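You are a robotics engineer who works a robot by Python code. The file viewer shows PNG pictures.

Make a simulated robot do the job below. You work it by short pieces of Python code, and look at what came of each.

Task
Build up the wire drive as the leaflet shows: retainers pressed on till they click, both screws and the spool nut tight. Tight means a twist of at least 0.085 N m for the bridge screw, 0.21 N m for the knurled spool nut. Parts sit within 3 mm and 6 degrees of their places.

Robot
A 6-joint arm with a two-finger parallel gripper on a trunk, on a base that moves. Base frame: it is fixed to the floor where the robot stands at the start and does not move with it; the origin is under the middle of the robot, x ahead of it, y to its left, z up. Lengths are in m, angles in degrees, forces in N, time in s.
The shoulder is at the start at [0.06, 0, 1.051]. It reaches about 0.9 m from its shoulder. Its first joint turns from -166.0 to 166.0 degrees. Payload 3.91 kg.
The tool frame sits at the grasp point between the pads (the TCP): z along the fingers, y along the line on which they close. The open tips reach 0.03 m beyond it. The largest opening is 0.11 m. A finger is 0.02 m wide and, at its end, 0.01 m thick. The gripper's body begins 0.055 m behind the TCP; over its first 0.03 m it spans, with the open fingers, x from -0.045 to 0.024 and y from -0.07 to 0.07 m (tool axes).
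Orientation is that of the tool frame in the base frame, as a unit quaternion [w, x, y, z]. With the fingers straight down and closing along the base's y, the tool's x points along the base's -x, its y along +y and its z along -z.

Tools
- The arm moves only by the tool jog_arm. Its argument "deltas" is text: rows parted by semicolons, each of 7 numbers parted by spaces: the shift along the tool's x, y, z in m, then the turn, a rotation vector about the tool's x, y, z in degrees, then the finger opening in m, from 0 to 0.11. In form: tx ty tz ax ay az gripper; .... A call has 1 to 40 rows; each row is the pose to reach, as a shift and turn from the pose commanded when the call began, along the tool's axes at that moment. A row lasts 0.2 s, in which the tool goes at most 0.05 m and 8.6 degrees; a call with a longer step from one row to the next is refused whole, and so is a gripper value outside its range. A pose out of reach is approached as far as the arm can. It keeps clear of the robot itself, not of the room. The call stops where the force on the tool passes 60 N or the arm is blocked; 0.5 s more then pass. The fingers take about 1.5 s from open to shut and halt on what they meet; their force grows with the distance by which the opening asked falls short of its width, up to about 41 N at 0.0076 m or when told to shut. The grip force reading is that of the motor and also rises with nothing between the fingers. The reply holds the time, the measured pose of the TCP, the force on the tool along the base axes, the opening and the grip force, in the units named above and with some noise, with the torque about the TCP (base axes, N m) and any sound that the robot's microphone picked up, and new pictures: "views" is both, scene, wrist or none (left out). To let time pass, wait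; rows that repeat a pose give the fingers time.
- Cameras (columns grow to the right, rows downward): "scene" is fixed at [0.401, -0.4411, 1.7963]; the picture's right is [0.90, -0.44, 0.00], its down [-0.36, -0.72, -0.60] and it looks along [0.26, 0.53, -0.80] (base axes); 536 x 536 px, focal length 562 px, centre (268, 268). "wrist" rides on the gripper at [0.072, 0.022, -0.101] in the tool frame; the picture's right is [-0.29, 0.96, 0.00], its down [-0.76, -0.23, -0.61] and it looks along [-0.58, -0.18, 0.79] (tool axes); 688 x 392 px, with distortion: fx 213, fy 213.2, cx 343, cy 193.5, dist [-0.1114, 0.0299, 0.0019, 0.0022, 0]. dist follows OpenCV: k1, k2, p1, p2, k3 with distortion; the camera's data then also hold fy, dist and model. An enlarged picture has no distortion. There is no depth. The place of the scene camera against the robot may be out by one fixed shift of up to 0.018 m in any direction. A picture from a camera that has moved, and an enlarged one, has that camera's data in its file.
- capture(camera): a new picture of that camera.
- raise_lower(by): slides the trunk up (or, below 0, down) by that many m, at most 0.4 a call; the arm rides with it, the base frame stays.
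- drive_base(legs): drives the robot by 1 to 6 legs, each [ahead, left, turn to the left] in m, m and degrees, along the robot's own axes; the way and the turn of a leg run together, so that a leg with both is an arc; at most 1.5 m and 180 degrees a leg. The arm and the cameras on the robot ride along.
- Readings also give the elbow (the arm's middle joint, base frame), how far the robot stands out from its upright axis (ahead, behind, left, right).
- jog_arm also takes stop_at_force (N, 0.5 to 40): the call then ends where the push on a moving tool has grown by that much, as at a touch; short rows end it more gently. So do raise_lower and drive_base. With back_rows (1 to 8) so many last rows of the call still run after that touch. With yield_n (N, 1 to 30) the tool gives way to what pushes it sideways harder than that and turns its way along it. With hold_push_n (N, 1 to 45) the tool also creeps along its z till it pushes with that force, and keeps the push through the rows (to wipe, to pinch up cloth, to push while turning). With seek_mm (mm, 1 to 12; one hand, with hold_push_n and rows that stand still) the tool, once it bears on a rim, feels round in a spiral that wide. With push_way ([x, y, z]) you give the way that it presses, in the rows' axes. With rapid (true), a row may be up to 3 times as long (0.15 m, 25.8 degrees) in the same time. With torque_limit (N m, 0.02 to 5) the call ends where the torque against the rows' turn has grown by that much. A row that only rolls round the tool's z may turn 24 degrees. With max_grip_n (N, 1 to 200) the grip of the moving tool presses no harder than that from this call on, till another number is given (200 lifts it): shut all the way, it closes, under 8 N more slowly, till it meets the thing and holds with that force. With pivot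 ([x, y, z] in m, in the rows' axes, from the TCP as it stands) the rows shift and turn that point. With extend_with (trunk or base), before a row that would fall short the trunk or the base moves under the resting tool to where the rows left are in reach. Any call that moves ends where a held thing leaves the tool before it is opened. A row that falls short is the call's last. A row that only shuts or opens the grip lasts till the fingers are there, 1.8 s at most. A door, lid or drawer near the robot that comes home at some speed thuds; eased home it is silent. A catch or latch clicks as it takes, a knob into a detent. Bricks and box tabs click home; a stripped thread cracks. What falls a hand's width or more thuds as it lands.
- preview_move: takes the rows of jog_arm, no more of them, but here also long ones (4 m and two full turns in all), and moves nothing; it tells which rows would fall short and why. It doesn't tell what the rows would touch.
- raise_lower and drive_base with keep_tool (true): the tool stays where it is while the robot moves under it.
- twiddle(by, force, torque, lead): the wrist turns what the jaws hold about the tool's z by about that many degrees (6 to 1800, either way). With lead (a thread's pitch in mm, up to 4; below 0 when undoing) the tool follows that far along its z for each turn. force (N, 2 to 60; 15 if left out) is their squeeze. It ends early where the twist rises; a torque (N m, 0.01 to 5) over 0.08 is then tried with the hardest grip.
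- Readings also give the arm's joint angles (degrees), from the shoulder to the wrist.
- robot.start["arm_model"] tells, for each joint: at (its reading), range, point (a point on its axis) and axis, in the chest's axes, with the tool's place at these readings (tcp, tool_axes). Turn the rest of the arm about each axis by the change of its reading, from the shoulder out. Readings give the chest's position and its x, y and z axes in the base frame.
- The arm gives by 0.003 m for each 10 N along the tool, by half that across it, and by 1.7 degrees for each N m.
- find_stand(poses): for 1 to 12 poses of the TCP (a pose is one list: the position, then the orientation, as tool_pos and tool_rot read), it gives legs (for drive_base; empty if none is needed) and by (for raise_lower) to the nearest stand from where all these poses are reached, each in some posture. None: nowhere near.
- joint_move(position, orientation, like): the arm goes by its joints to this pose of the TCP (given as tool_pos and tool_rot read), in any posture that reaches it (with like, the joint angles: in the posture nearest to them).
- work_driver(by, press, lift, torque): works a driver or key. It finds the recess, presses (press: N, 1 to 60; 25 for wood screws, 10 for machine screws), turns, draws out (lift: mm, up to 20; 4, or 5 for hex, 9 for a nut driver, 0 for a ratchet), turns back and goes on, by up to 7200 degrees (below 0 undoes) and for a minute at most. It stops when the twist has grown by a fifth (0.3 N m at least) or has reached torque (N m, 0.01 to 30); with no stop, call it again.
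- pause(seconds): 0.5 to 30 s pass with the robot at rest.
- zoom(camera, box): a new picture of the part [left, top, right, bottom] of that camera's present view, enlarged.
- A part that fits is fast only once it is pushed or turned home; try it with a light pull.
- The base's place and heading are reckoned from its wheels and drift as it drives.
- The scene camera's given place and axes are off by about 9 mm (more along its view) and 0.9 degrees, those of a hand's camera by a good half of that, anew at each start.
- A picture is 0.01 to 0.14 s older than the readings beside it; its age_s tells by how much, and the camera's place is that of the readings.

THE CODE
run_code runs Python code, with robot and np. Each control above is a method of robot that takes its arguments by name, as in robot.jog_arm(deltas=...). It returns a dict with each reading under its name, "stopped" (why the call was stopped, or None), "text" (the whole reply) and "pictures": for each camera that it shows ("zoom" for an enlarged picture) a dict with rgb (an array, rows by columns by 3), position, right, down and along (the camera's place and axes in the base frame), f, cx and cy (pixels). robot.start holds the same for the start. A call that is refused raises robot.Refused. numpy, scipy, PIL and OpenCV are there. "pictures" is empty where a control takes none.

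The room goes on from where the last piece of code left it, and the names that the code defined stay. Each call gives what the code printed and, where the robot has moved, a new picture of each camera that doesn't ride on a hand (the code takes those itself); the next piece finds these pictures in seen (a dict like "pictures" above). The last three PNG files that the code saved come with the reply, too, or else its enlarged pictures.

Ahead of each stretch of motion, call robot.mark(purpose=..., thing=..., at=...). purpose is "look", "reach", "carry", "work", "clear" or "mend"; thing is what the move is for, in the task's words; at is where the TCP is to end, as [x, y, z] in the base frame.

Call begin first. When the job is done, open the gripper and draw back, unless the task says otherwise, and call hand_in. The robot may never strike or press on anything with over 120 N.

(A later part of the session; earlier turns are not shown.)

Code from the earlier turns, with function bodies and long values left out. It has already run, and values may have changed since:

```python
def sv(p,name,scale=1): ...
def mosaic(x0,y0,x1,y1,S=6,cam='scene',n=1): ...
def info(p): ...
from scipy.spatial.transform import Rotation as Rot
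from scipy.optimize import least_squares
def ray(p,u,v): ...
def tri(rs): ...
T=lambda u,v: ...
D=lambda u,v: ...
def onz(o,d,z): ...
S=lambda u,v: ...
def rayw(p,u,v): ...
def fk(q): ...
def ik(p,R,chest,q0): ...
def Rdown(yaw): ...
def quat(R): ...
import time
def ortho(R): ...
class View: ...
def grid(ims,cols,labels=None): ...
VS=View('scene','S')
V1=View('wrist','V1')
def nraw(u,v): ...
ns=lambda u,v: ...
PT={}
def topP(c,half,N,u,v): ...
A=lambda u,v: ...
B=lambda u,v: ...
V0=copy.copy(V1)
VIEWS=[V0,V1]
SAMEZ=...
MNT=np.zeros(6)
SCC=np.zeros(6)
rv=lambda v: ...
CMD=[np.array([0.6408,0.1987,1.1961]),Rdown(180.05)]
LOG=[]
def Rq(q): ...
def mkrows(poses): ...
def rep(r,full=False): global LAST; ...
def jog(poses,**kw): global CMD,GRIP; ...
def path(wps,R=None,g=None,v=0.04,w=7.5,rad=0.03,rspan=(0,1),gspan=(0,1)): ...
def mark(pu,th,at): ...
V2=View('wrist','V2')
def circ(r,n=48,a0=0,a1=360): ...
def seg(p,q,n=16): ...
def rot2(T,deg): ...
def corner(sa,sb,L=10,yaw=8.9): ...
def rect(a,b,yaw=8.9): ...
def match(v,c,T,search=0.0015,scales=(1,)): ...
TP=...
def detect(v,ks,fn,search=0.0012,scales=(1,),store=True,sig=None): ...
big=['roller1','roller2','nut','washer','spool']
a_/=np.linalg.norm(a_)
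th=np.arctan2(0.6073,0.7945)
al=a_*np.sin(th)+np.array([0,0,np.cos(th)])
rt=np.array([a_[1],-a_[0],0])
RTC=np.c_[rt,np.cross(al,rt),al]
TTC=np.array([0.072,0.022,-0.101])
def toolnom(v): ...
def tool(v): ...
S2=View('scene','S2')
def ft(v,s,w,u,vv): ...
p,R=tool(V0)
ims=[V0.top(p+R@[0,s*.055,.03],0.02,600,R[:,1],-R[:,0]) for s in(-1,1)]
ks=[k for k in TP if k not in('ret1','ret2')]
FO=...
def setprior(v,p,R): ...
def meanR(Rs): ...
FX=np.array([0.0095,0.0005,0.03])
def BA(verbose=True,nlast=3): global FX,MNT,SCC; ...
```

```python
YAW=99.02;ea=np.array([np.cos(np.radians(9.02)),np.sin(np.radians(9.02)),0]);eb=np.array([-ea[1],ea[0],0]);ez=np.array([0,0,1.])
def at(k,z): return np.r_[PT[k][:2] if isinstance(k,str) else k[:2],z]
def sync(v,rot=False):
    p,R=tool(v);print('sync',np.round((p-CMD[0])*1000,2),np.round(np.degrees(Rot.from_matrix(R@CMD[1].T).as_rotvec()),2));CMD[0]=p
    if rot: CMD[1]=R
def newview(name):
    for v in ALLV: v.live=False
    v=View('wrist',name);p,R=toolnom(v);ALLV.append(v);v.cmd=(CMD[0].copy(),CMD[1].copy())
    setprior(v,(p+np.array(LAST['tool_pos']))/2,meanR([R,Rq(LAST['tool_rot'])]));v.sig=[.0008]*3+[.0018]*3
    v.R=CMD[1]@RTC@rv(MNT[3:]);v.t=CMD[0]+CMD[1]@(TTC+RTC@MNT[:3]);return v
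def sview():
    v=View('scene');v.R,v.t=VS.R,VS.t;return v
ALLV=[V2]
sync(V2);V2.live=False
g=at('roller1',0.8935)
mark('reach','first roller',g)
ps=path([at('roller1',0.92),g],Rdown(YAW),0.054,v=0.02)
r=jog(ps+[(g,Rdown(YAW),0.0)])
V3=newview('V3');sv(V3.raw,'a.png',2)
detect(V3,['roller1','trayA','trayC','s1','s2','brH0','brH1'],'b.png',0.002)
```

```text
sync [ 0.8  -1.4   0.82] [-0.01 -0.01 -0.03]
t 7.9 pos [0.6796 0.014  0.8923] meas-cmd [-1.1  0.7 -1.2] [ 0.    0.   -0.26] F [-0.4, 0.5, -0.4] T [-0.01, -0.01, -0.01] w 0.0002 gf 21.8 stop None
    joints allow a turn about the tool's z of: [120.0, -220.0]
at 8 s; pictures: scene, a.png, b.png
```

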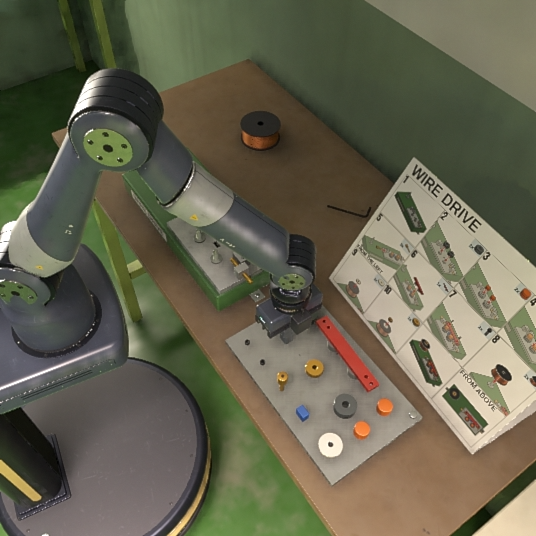

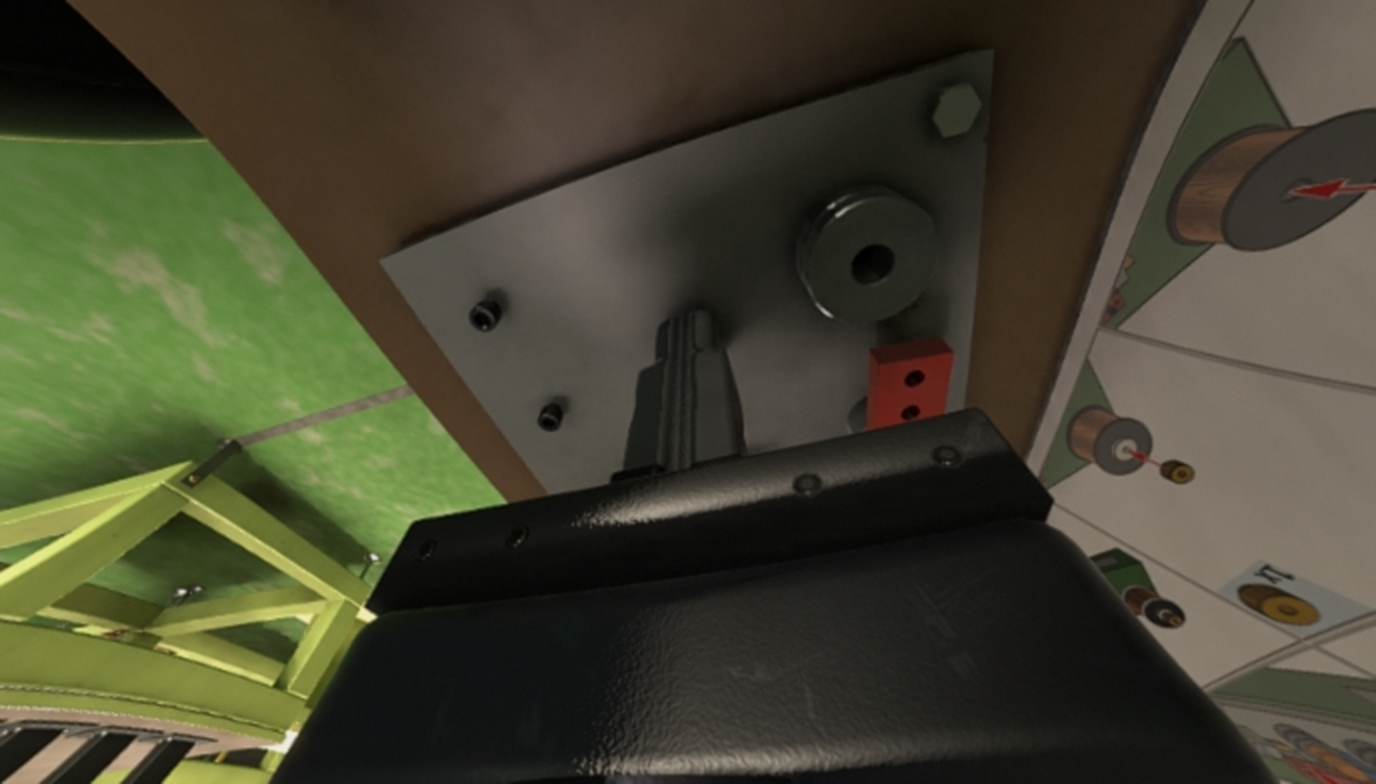

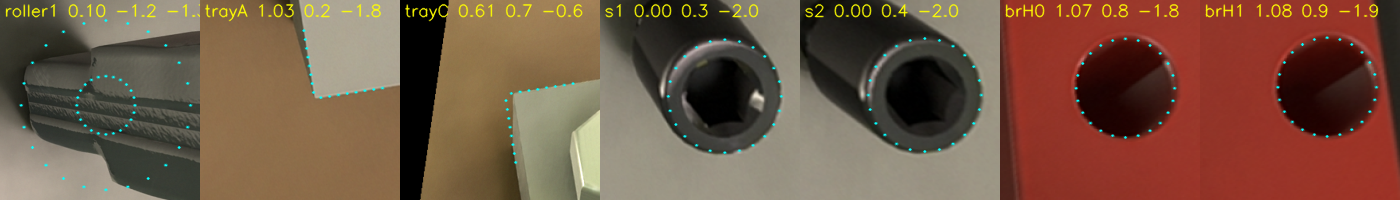

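```python
print(LAST['text'])
V3.obs={}
detect(V3,['trayA','s1','s2','brH0','brH1','trayC'],None,0.003,sig=0.0007)
def pnp(v,sig=(.003,.003),verbose=True):
    ks=[k for k in v.obs if k in PT];P=np.array([PT[k] for k in ks]);n=np.array([v.obs[k][0] for k in ks]);s=np.array([[v.obs[k][1]] for k in ks])
    p0,R0=v.cmd
    def cam(x):
        R=rv(x[3:])@R0;return R@RTC@rv(MNT[3:]),p0+x[:3]+R@(TTC+RTC@MNT[:3])
    def f(x):
        R,t=cam(x);q=(P-t)@R;e=((q[:,:2]/q[:,2:]-n)/s).ravel()
        return np.r_[e/(1+(e/2)**2)**.3,x[:3]/sig[0],x[3:]/sig[1]]
    o=least_squares(f,np.zeros(6),x_scale=.001);v.R,v.t=cam(o.x);sd=np.sqrt(np.diag(np.linalg.inv(o.jac.T@o.jac)))
    if verbose: print('pnp',v.name,'tool',tool(v)[0],'d',np.round(o.x[:3]*1000,2),np.round(np.degrees(o.x[3:]),2),'sd',np.round(sd[:3]*1000,2),{k:round(float(np.linalg.norm(v.n(PT[k])-v.obs[k][0])/v.obs[k][1]),1) for k in ks})
pnp(V3)
S3=sview()
sv(S3.look([0.7,-0.03,0.87],0.17,1200),'a.png')
br=lambda im,g=1.8:(np.clip(im/255*g,0,1)**.85*255).astype(np.uint8)
sv(br(V3.look([0.715,0.03,0.87],0.06,1100)),'b.png')
sv(br(grid([V2.look(PT['roller1']-[0,0,.008],0.03,600),VS.look(PT['roller1']-[0,0,.008],0.03,600),V1.look(PT['roller1']-[0,0,.008],0.03,600),V1.look(PT['roller2']-[0,0,.008],0.03,600)],2),1.4),'c.png')
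```

```text
clock: 7.9
tool_pos: [0.6796, 0.014, 0.8923]
tool_rot: [0.0, 0.651, 0.759, 0.0]
contact_force: [-0.4, 0.5, -0.4]
wrist_torque: [-0.01, -0.01, -0.01]
grip_width: 0.0002
grasp_force: 21.8
joint angles: [29.5, 39.4, 0.0, 94.0, 0.0, 46.6, 51.6]
elbow: [0.4886, 0.1214, 1.3516]
joints allow a turn about the tool's z of: [120.0, -220.0]
trunk travel left (down, up): [-0.491, 0.099]
robot x, y, heading: [0.2448, 0.2266, 0.1]
stands out: [0.495, 0.296, 0.296, 0.296]
chest position: [0.2463, 0.2273, 1.0501]
chest axes: [[1.0, -0.0014, -0.0007], [0.0014, 1.0, 0.0001], [0.0007, -0.0001, 1.0]]
pnp V3 tool [0.6803 0.0148 0.893 ] d [-0.39  1.45 -0.54] [-0.13  0.22 -0.24] sd [0.12 0.09 0.08] {'trayA': 0.6, 's1': 1.5, 's2': 1.0, 'brH0': 0.8, 'brH1': 0.7, 'trayC': 6.2}
at 8 s; pictures: a.png, b.png, c.png
```

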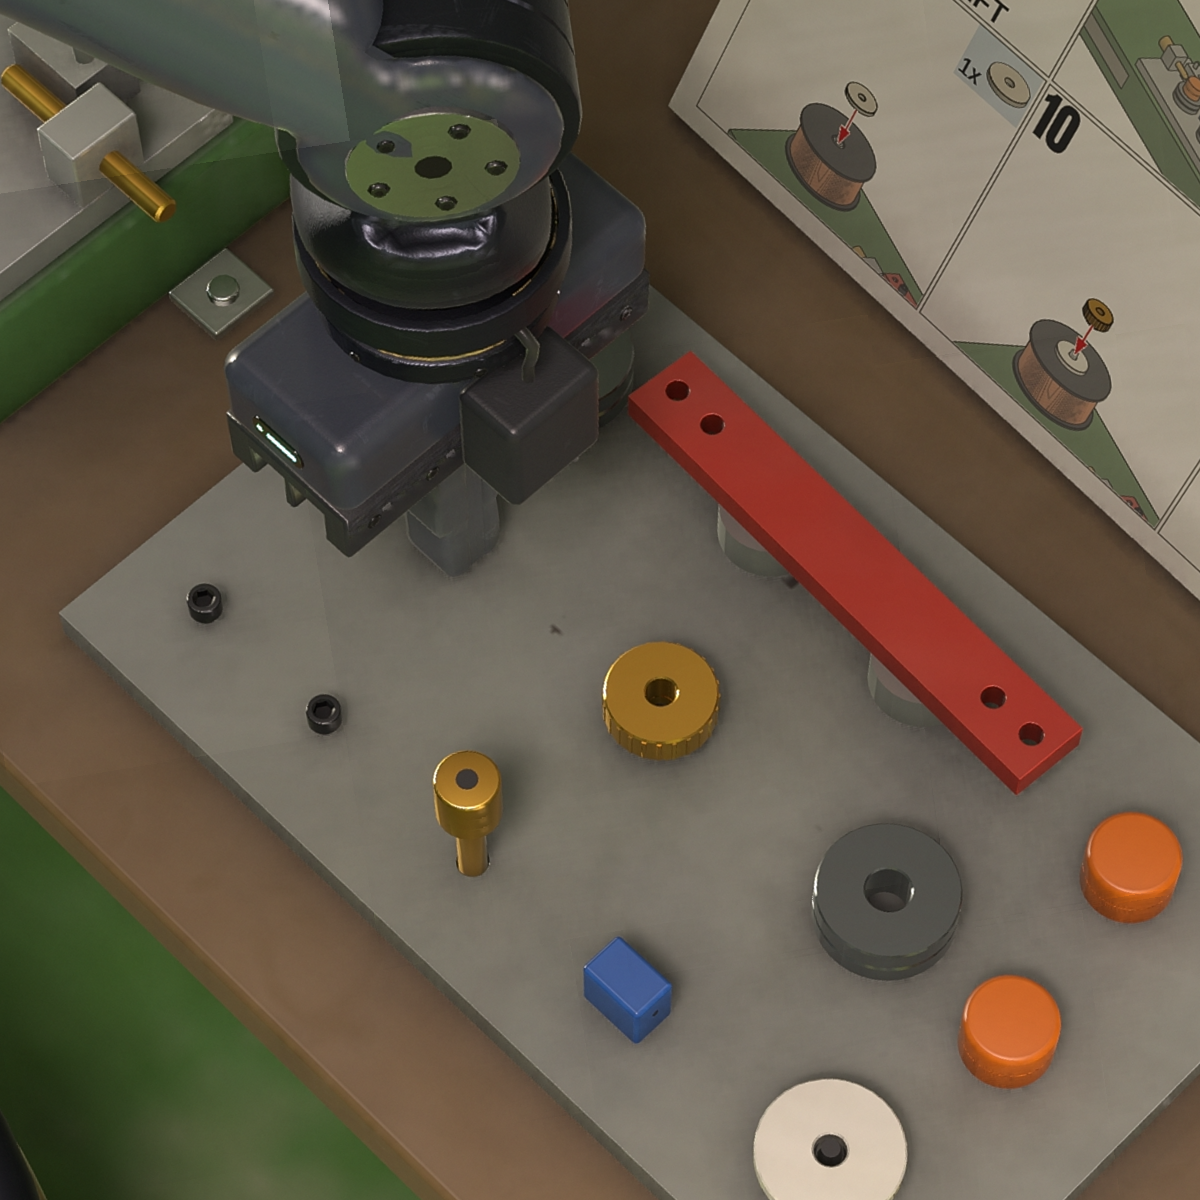

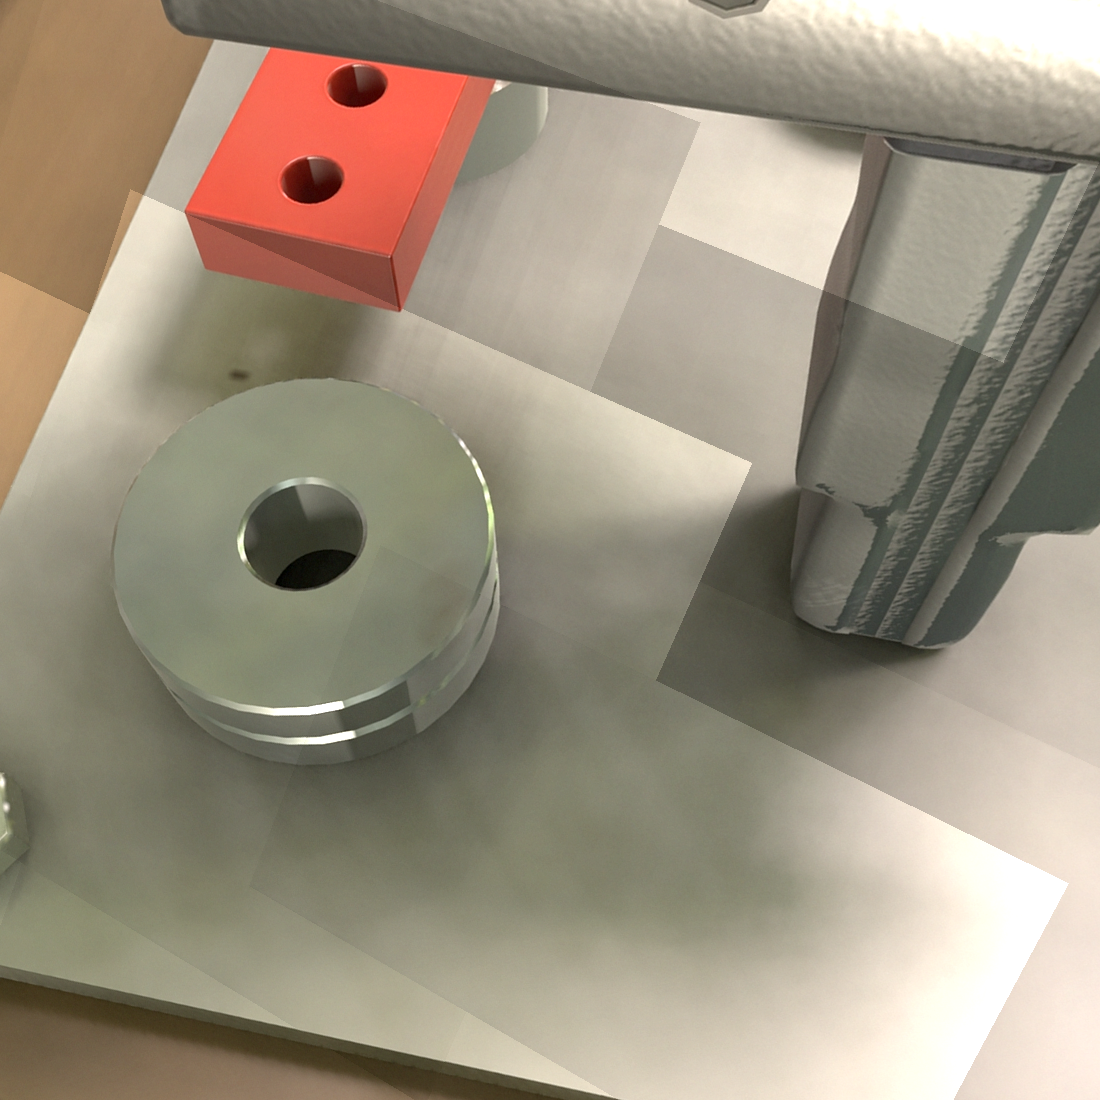

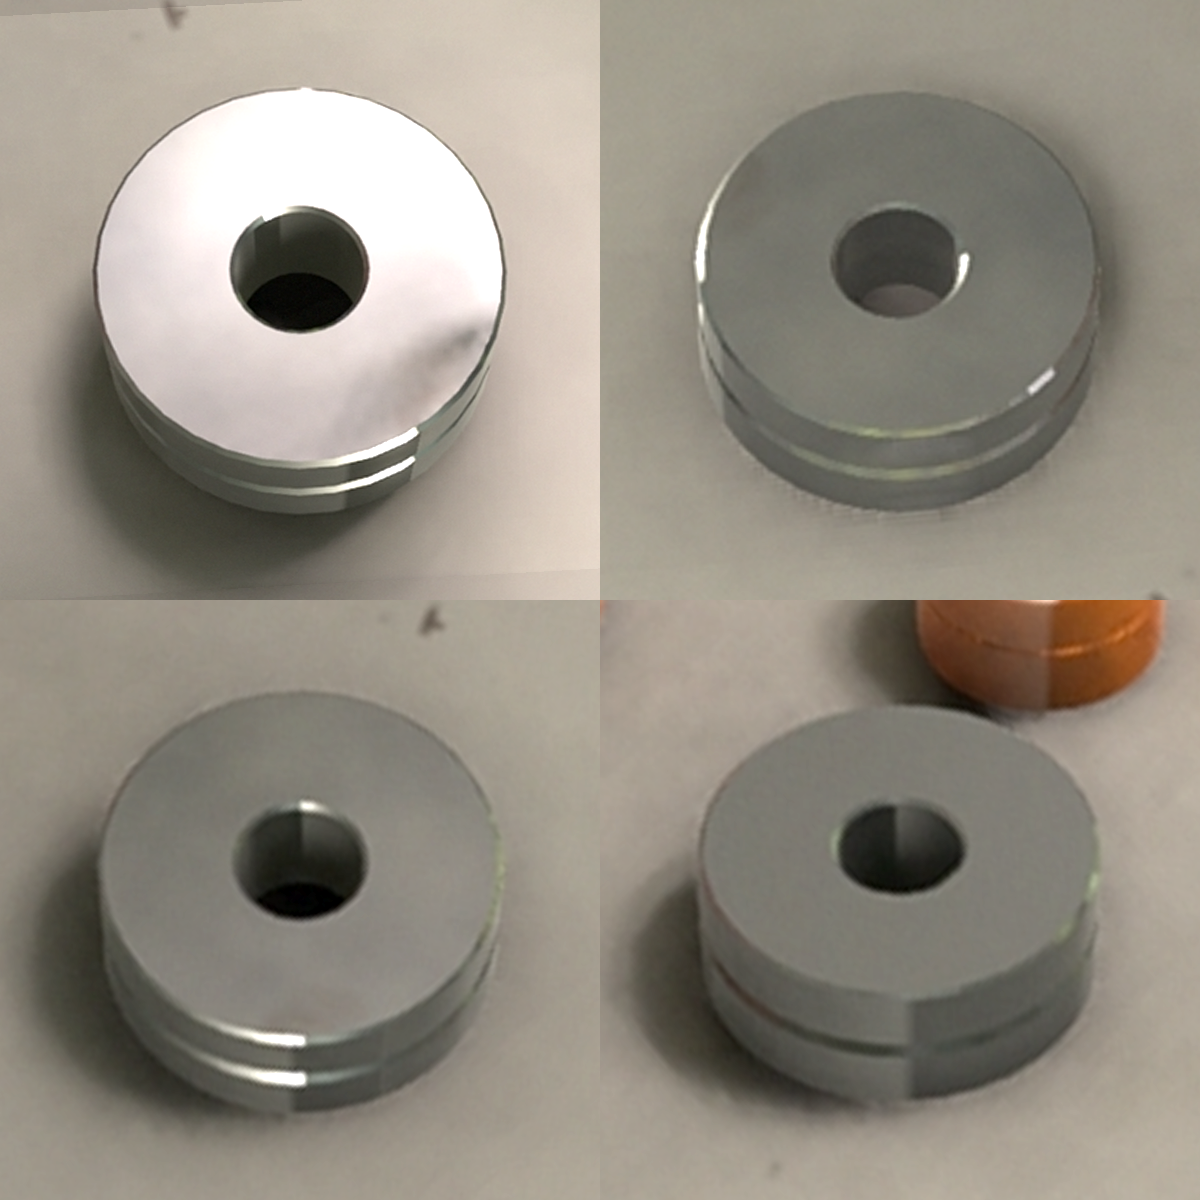

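```python
P,sc_,s,o=match(V3,np.array([0.733,0.037,0.8769]),TP['roller1'],0.008);print(P,sc_)
PT['roller1b']=P;TP['roller1b']=TP['roller1'];SAMEZ[4].append('roller1b')
del V3.obs['trayC'];detect(V3,['roller1b'],None,0.001,sig=0.0007);pnp(V3);VIEWS.append(V3)
p,R=tool(V3);V3.top(p+R@[0,0,.03],0.02,100)
assert sc_>0.5
g=at('roller1b',0.8945)+[0.0004,-0.001,0]
mark('mend','first roller',g)
ps=path([at(CMD[0],0.925),at(g,0.925),g],Rdown(YAW),0.058,v=0.02,rad=0.012,gspan=(0.1,1))
print(len(ps))
r=jog(ps)
V4=newview('V4');sv(V4.raw,'a.png',2)
detect(V4,['roller1b','trayA','trayC','s1','s2','brH0','brH1'],'b.png',0.003,sig=0.0007);pnp(V4)
```

```text
[0.7386 0.0404 0.8769] 0.5770174971189799
pnp V3 tool [0.6801 0.0149 0.8931] d [-0.57  1.53 -0.42] [ 0.03  0.01 -0.12] sd [0.1  0.08 0.08] {'trayA': 0.2, 's1': 0.7, 's2': 0.1, 'brH0': 0.3, 'brH1': 0.4, 'roller1b': 0.9}
8
t 9.9 pos [0.7374 0.0395 0.8949] meas-cmd [-1.6  0.1  0.4] [-0.01  0.16 -0.26] F [0.2, -0.2, -0.4] T [0.02, -0.02, 0.0] w 0.0582 gf 0.1 stop None
    joints allow a turn about the tool's z of: [110.0, -230.0]
pnp V4 tool [0.7371 0.0378 0.8931] d [-1.86 -1.61 -1.42] [-0.02 -0.1  -0.28] sd [0.09 0.13 0.21] {'roller1b': 6.6, 'trayC': 0.8, 'brH0': 0.3}
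at 10 s; pictures: scene, a.png, b.png
```

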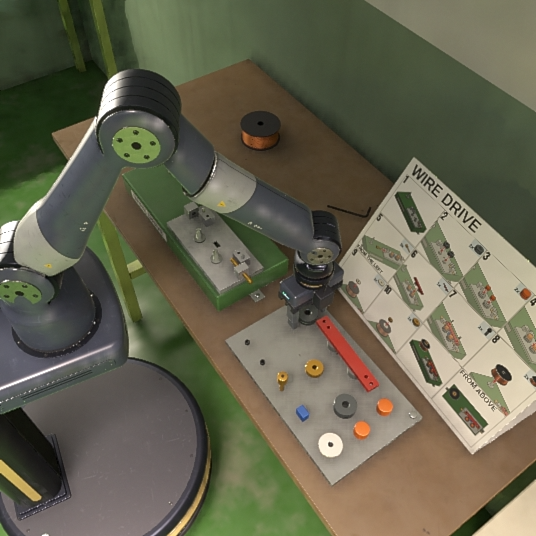

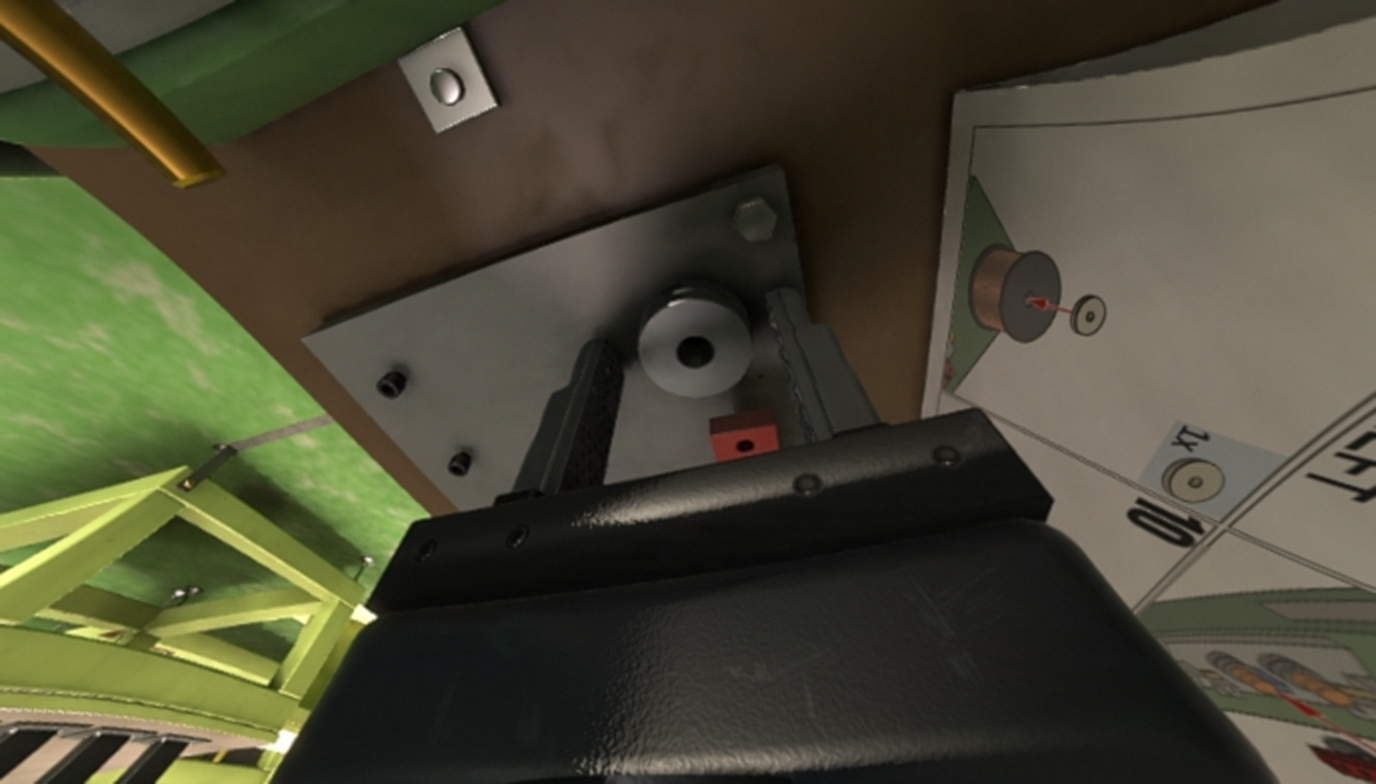

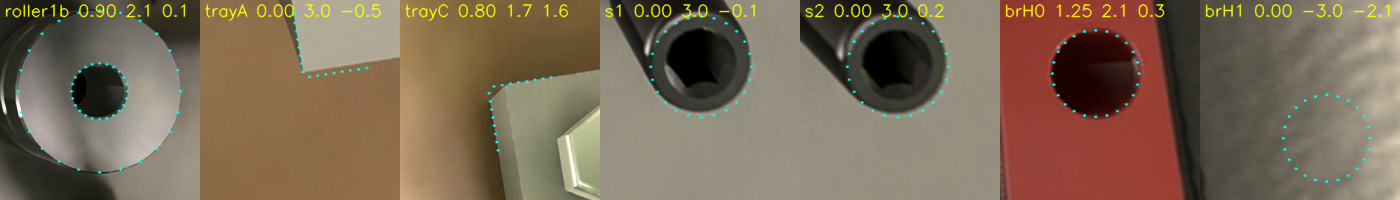

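```python
def locate(v,ks,fn='b.png',first=0.005):
    v.obs={};detect(v,ks,None,first,sig=0.002);pnp(v,verbose=False)
    v.obs={};detect(v,ks,None,0.0012,sig=0.001);pnp(v,verbose=False)
    v.obs={};detect(v,ks,fn,0.0007,sig=0.0007);pnp(v)
def intool(v,P):
    p,R=tool(v);return R.T@(P-p)
locate(V4,['roller1b','trayA','s1','s2','brH0'])
print(intool(V4,PT['roller1b'])*1000)
V4b=newview('V4b');locate(V4b,['roller1b','trayA','s1','s2','brH0'])
print(info(V4.raw),info(V4b.raw),sep='\n');print(LAST['text'])
for c,R,r in LOG: print(c,np.round((fk(r['joint angles'])[0]@rv([0,0,0.0014]).T+[0.2448,0.2266,1.0503]-c)*1000,1))
```

```text
pnp V4 tool [0.737  0.04   0.8955] d [-1.96  0.51  1.01] [ 0.07  0.14 -0.13] sd [0.09 0.21 0.26] {'roller1b': 0.6, 'trayA': 0.6, 's1': 0.7, 's2': 0.0, 'brH0': 0.8}
[ 0.2113  1.6547 18.6067]
pnp V4b tool [0.737  0.0399 0.8954] d [-1.95  0.49  0.94] [ 0.07  0.16 -0.14] sd [0.09 0.21 0.27] {'roller1b': 0.8, 'trayA': 0.6, 's1': 0.8, 's2': 0.1, 'brH0': 1.0}
{'position': [0.7476, 0.1132, 0.9965], 'right': [0.99, -0.1403, -0.0047], 'down': [-0.1086, -0.7863, 0.6082], 'along': [-0.0891, -0.6017, -0.7938], 'f': 213.0, 'cx': 343.0, 'cy': 193.5, 'fy': 213.2, 'dist': [-0.1114, 0.0299, 0.0019, 0.0022, 0.0], 'model': 'radial', 'age_s': 0.052}
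{'position': [0.7476, 0.1132, 0.9965], 'right': [0.99, -0.1403, -0.0047], 'down': [-0.1086, -0.7863, 0.6082], 'along': [-0.0891, -0.6017, -0.7938], 'f': 213.0, 'cx': 343.0, 'cy': 193.5, 'fy': 213.2, 'dist': [-0.1114, 0.0299, 0.0019, 0.0022, 0.0], 'model': 'radial', 'age_s': 0.052}
clock: 9.9
tool_pos: [0.7374, 0.0395, 0.8949]
tool_rot: [-0.001, 0.651, 0.759, -0.001]
contact_force: [0.2, -0.2, -0.4]
wrist_torque: [0.02, -0.02, 0.0]
grip_width: 0.0582
grasp_force: 0.1
joint angles: [23.4, 43.6, 0.0, 85.4, 0.0, 51.2, 57.7]
elbow: [0.5144, 0.1367, 1.3364]
joints allow a turn about the tool's z of: [110.0, -230.0]
trunk travel left (down, up): [-0.491, 0.099]
robot x, y, heading: [0.2448, 0.2266, 0.1]
stands out: [0.552, 0.296, 0.296, 0.296]
chest position: [0.2465, 0.2274, 1.0501]
chest axes: [[1.0, -0.0014, -0.0008], [0.0014, 1.0, 0.0], [0.0008, 0.0, 1.0]]
[0.684  0.0105 0.945 ] [ 0.1 -1.8  0.8]
[0.6807 0.0133 0.8935] [-0.3  1.  -0.3]
[0.739  0.0394 0.8945] [-2.   0.5  0.6]
at 10 s; pictures: b.png
```

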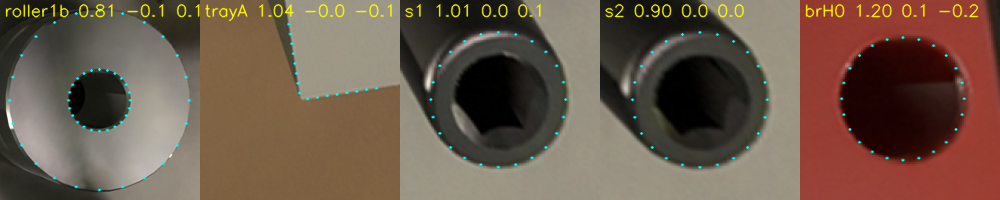

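```python
VIEWS.append(V4)
def fkpose(r=None):
    r=r or LAST;p,R=fk(r['joint angles']);Rz=rv([0,0,0.0014]);return Rz@p+[0.2448,0.2269,1.0503+(0.099-r['trunk travel left (down, up)'][1])],Rz@ortho(R)
def rep(r,full=False):
    global LAST
    LAST=r;p,R=fkpose(r);LOG.append((CMD[0].copy(),CMD[1].copy(),{k:v for k,v in r.items() if k!='pictures'}))
    skip=('clock','tool_','contact_f','wrist_t','grip_w','grasp_f','joint a','joints a','elbow','trunk t','robot x','stands','chest')
    print('t',r['clock'],'fk',p,'fk-cmd',np.round((p-CMD[0])*1000,1),np.round(np.degrees(Rot.from_matrix(R@CMD[1].T).as_rotvec()),2),'pos-fk',np.round((r['tool_pos']-p)*1000,1),'F',r['contact_force'],'T',r['wrist_torque'],'w',r['grip_width'],'gf',r['grasp_force'],'stop',r['stopped'])
    for l in r['text'].split('\n'):
        if full or not l.startswith(skip): print('   ',l)
def newview(name):
    for v in ALLV: v.live=False
    v=View('wrist',name);p,R=toolnom(v);ALLV.append(v);pf,Rf=fkpose()
    v.cmd=(0.15*p+0.15*np.array(LAST['tool_pos'])+0.7*pf,meanR([R,Rq(LAST['tool_rot']),3*Rf]));v.fk=(pf,Rf)
    setprior(v,*v.cmd);v.sig=[.0005]*3+[.0012]*3
    v.R=v.R0@rv(MNT[3:]);v.t=v.t0+v.R0@MNT[:3];return v
for v,l in zip((V2,V3,V4),LOG):
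    pf,Rf=fkpose(l[2]);setprior(v,0.7*pf+0.3*toolnom(v)[0],meanR([toolnom(v)[1],2*Rf]));v.sig=[.0005]*3+[.0012]*3
CMD[0]=CMD[0]+[-0.001,0.0006,0.0001]
def grip(w,**kw): return jog([(CMD[0],CMD[1],w)],**kw)
r=grip(0.0,max_grip_n=25)
V5=newview('V5');sv(V5.raw,'a.png',2)
locate(V5,['trayA','s1','s2','brH0'])
P,sc_,s,o=match(V5,PT['roller1b'],TP['roller1'],0.004);print(P,sc_,intool(V5,P)*1000);HELD=intool(V5,P)
```

```text
t 11.3 fk [0.7367 0.04   0.8955] fk-cmd [-1.3 -0.   0.9] [-0.01  0.1  -0.18] pos-fk [ 1.  -0.3 -0.5] F [0.2, -0.1, -1.3] T [0.05, 0.01, 0.02] w 0.0395 gf 24.0 stop None
    mean force: [-0.13, -0.36, -0.07]
pnp V5 tool [0.7373 0.0403 0.8955] d [ 0.35  0.48 -0.09] [-0.04 -0.04  0.02] sd [0.13 0.29 0.28] {'trayA': 0.4, 's1': 0.6, 's2': 0.1, 'brH0': 0.1}
[0.737  0.0405 0.8769] 0.7682741599735958 [ 0.2402 -0.2024 18.6093]
at 11 s; pictures: scene, a.png, b.png
```

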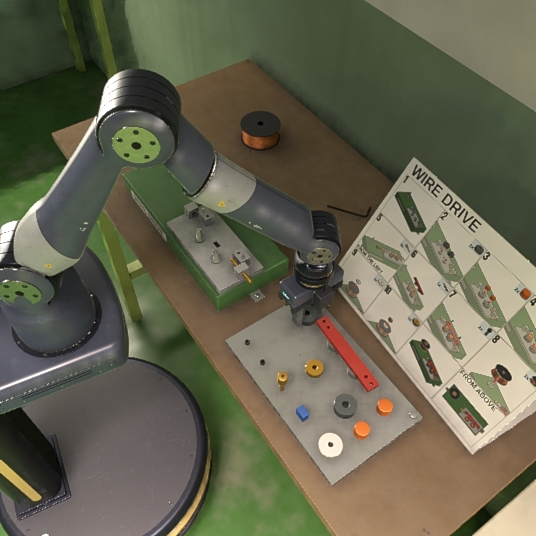

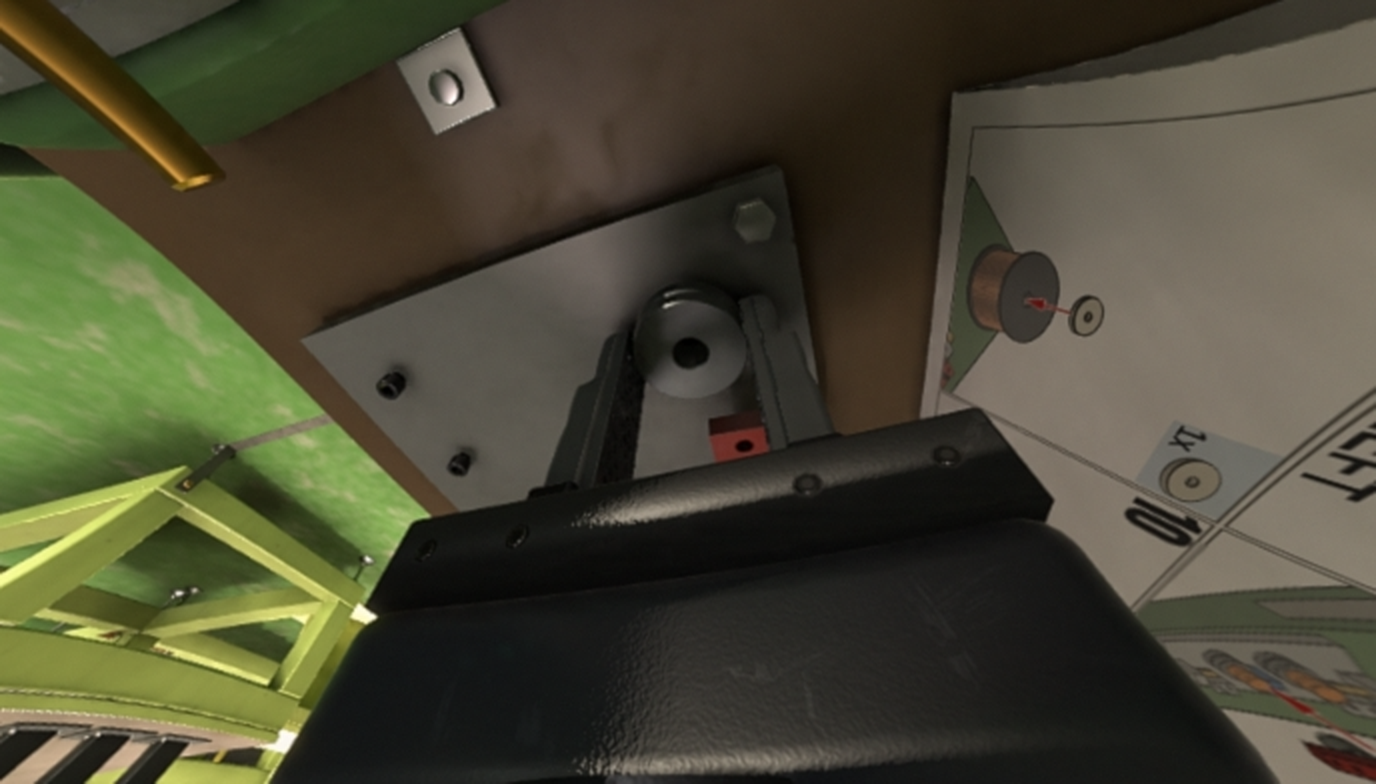

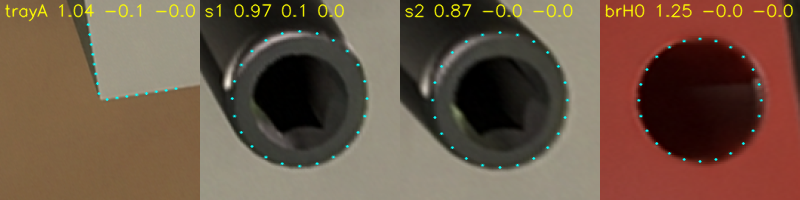

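```python
t=at('shaft1',0.983)-Rdown(YAW)@np.r_[HELD[:2],0]
mark('carry','first roller',at(t,0.95))
ps=path([at(CMD[0],1.005),at(t,1.015),t],rad=0.05,v=0.035);print(len(ps))
r=jog(ps)
V6=newview('V6');sv(V6.raw,'a.png',2)
locate(V6,['plateA','plateC','hole1','hole2','pin1','shaft2','slot'])
p,R=tool(V6);P,sc_,s,o=match(V6,p+R@HELD,TP['roller1'],0.003);print(P,sc_,intool(V6,P)*1000,(P-PT['shaft1'])*1000)
sv(br(grid([VS.look(at('shaft2',0.925),0.025,600),V1.look(at('shaft2',0.925),0.025,600)],2),1.3),'c.png')
```

```text
13
t 14.3 fk [0.6122 0.2725 0.9831] fk-cmd [-0.   1.7  0.1] [ 0.01  0.08 -0.05] pos-fk [0.7 0.7 0.5] F [0.5, 0.4, -0.8] T [0.01, 0.0, -0.03] w 0.0395 gf 24.2 stop None
pnp V6 tool [0.6131 0.2726 0.9836] d [0.71 0.27 0.43] [-0.05  0.14  0.02] sd [0.13 0.11 0.18] {'plateA': 2.9, 'plateC': 1.5, 'hole1': 1.0, 'hole2': 0.3, 'pin1': 0.8, 'shaft2': 2.4, 'slot': 1.1}
[0.6127 0.2728 0.9649] 0.7610893254512769 [ 0.199  -0.2888 18.6097] [ 0.7181  1.7824 25.1473]
at 14 s; pictures: scene, a.png, b.png, c.png
```

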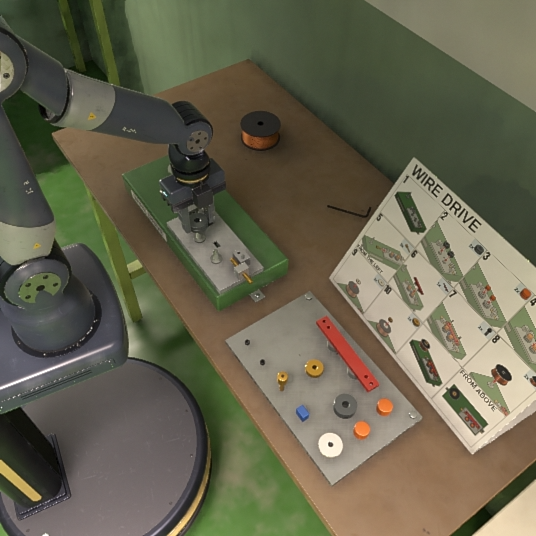

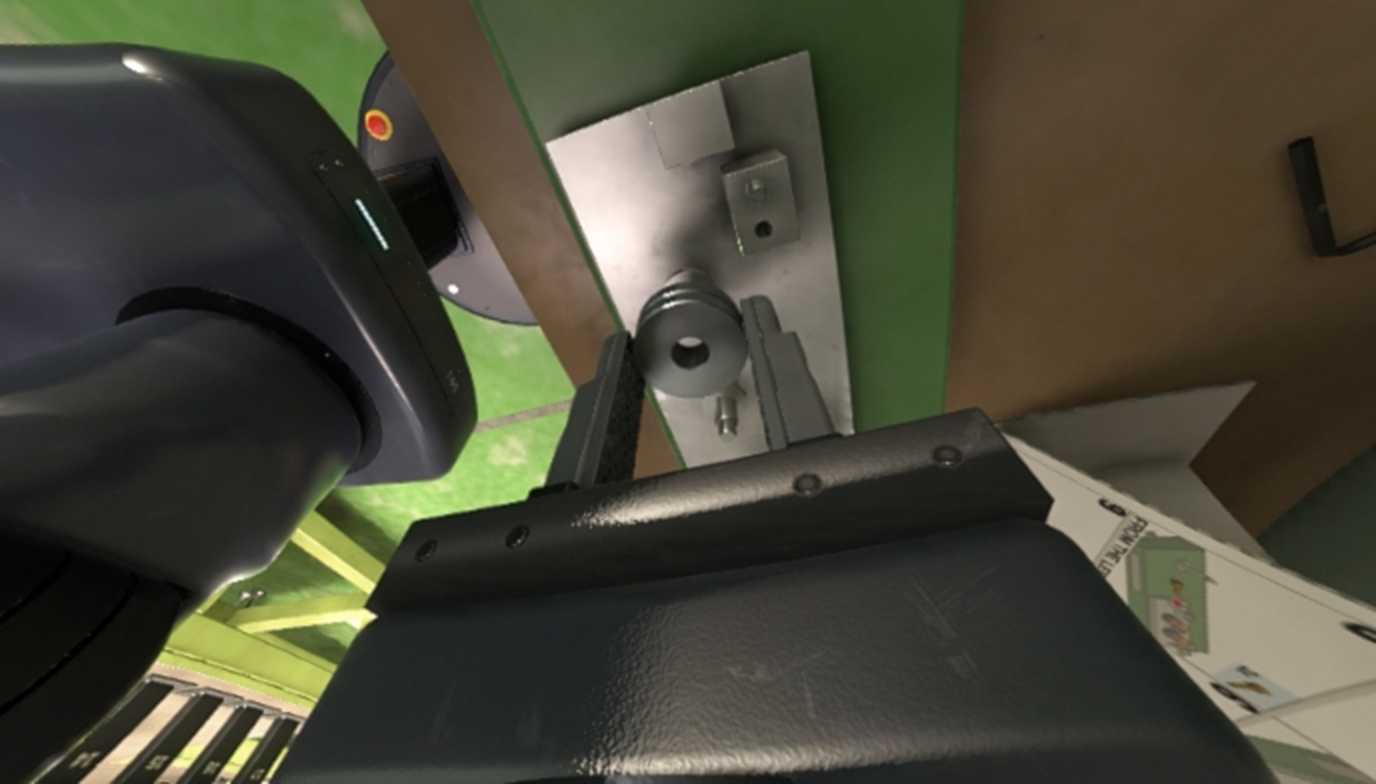

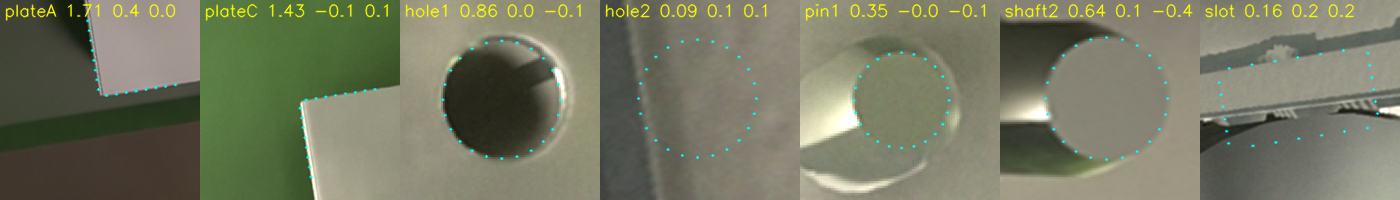

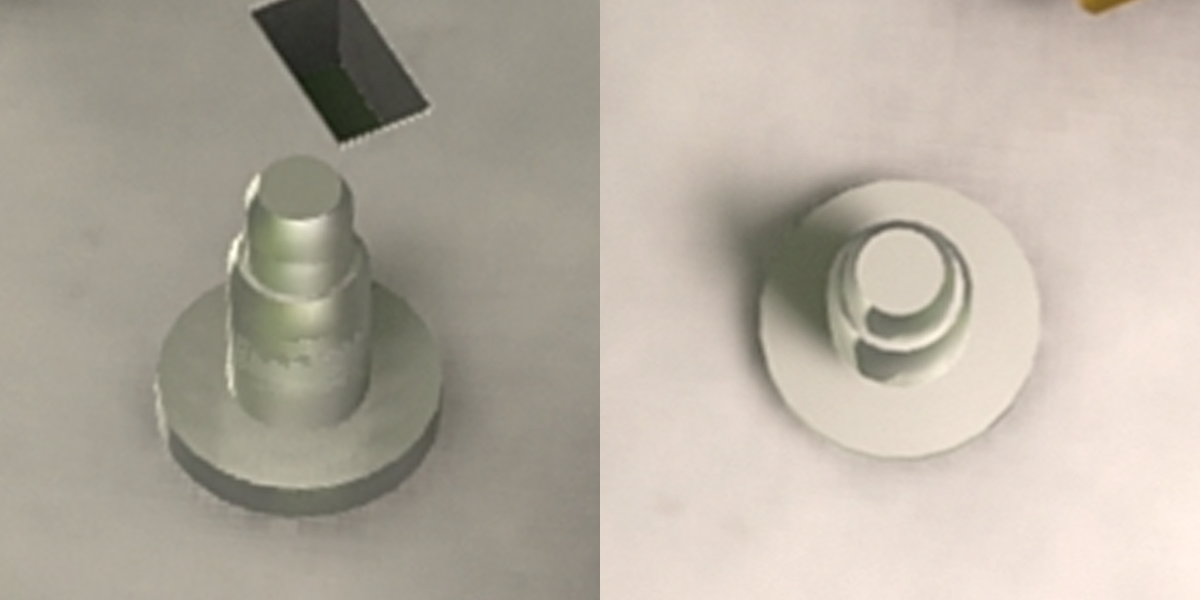

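```python
for k in('hole2','slot'): V6.obs.pop(k)
V6.top(at('shaft1',0.93)+eb*0.07+ea*0.02,0.03,50);V6.top([0.96,0.29,0.85],0.07,50)
VIEWS.append(V6);t0=time.time();BA();print(time.time()-t0,PT['shaft1'],PT['shaft2'],PT['plateA'],tool(V6)[0])
def softsync(v,k=0.7):
    d=tool(v)[0]-CMD[0];print('err',np.round(d*1000,2));CMD[0]=CMD[0]+k*d
softsync(V6,0.75)
t=at('shaft1',0.9485)-Rdown(YAW)@np.r_[HELD[:2],0]
r=jog(path([at(t,0.977),t],v=0.005,rad=0.003),stop_at_force=8)
V7=newview('V7');sv(V7.raw,'a.png',2)
locate(V7,['plateA','plateC','hole1','pin1'])
```

```text
S 32 rms 0.51 {} 
V3 6 rms 0.33 {} [-0.2  0.3 -0.1  0.2  0.2  0.3]
V4 5 rms 0.41 {} [-0.1 -0.1  0.1 -0.1  0.2 -0.1]
V6 5 rms 0.42 {} [0.2 0.1 0.2 0.2 0.2 0.6]
MNT [-0.4 -0.4 -5.6  8.4 -8.7 -4.3] +- [0.3 0.4 0.8 1.4 1.5 1.2] SCC [  4.4   1.5 -13.   -0.7 -17.3   8.1] FX [ 9.606   0.4674 30.0734] pt sd [0.3 0.5 0.9]
0.2759068012237549 [0.6116 0.2708 0.9399] [0.6217 0.2079 0.9399] [0.5657 0.3405 0.9106] [0.6126 0.2724 0.9833]
err [0.36 1.67 0.31]
t 17.0 fk [0.6115 0.2696 0.9492] fk-cmd [-0.3 -1.   0.7] [-0.    0.18 -0.05] pos-fk [0.8 1.2 0.5] F [-2.1, 4.4, 1.5] T [0.06, 0.04, 0.02] w 0.0395 gf 23.4 stop None
pnp V7 tool [0.6119 0.2702 0.9495] d [0.23 0.45 0.07] [ 0.05 -0.05  0.03] sd [0.08 0.1  0.25] {'plateA': 0.2, 'plateC': 0.2, 'hole1': 0.3, 'pin1': 0.2}
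at 17 s; pictures: scene, a.png, b.png
```

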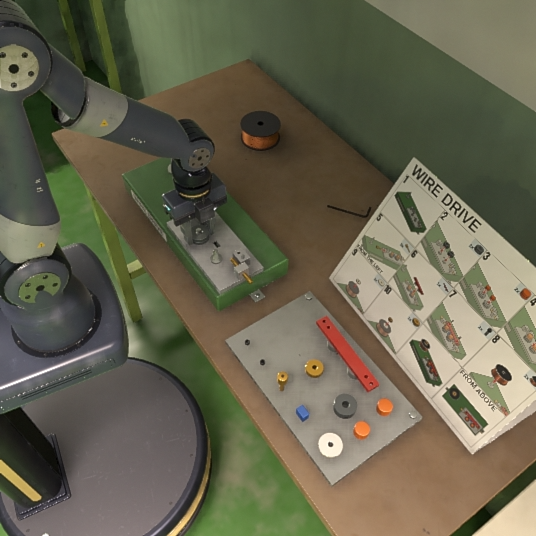

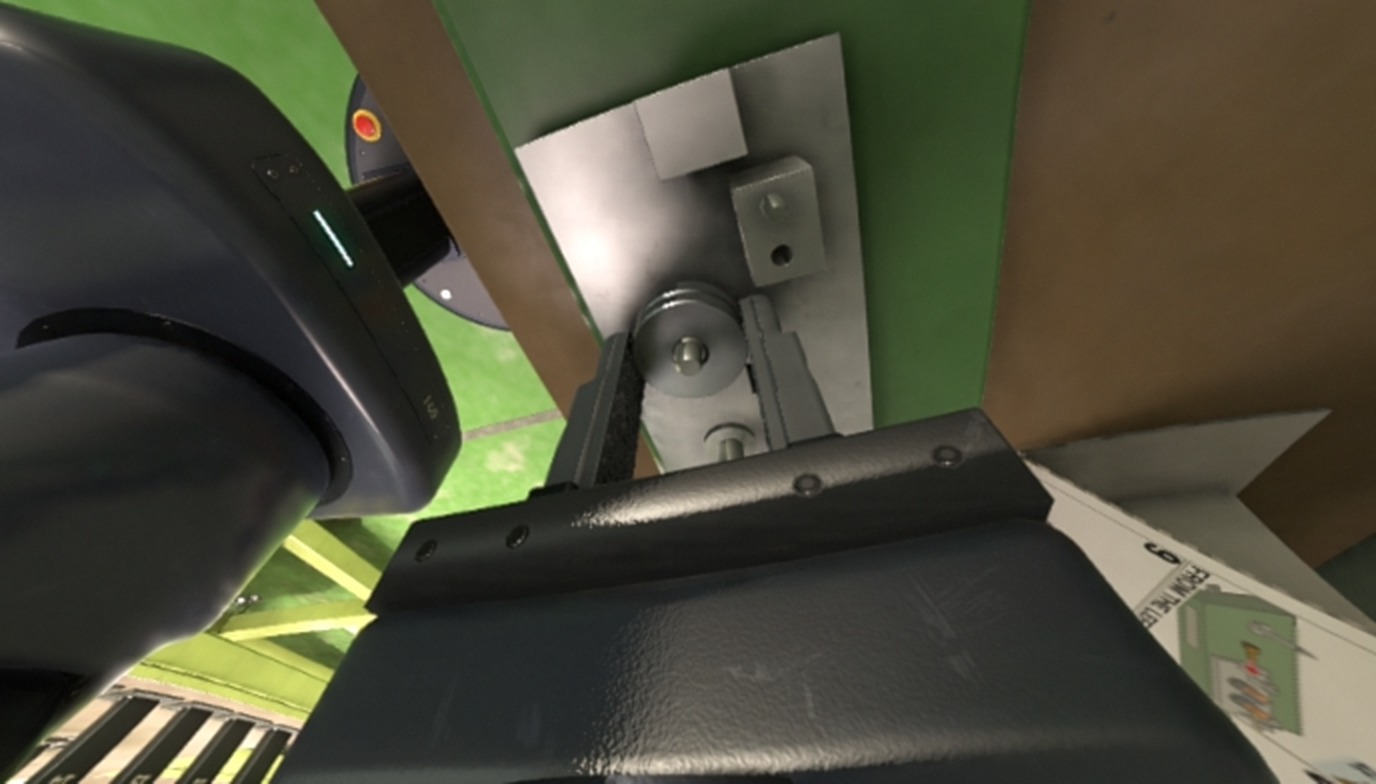

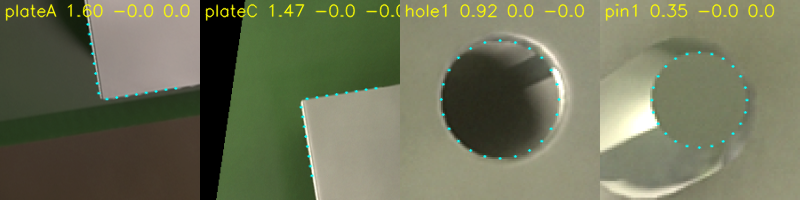

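```python
V7.top(at('shaft1',0.93)+eb*0.06+ea*0.02,0.035,50);V7.top(PT['shaft1'],0.025,50)
detect(V7,['shaft1'],'c.png',0.001,sig=0.0007);VIEWS.append(V7)
CMD[0]=CMD[0]+[0.0002,-0.0009,0]
mark('clear','first roller',CMD[0]);r=grip(0.054)
g=at('roller2',0.8945);mark('reach','second roller',g)
ps=path([at(CMD[0],1.01),at(g,0.985),at(g,0.921)],Rdown(66),rad=0.045,v=0.04,rspan=(.1,.85));print(len(ps))
r=jog(ps)
V8=newview('V8');sv(V8.raw,'a.png',2)
locate(V8,['roller2','nut','washer','brH2','brH3','brass','trayB','trayD'])
```

```text
t 18.0 fk [0.6111 0.2693 0.9488] fk-cmd [-0.9 -0.4  0.3] [-0.08  0.17  0.02] pos-fk [1.2 1.2 0.4] F [-0.3, 0.4, 0.6] T [-0.02, -0.03, -0.02] w 0.0544 gf 0.1 stop None
    mean force: [-0.03, 1.07, -0.6]
16
t 22.3 fk [ 0.7079 -0.1529  0.9198] fk-cmd [-0.9 -1.8 -1.2] [ 0.02  0.12 -0.08] pos-fk [-0.1 -0.8  0.2] F [0.0, 0.1, 0.2] T [0.0, 0.02, 0.0] w 0.0544 gf 0.0 stop None
pnp V8 tool [ 0.7083 -0.1529  0.9204] d [0.3  0.3  0.62] [-0.17 -0.1   0.02] sd [0.07 0.06 0.08] {'roller2': 0.3, 'nut': 0.4, 'washer': 2.4, 'brH2': 0.3, 'brH3': 1.0, 'brass': 0.4, 'trayB': 2.1, 'trayD': 2.8}
at 22 s; pictures: scene, c.png, a.png, b.png
```

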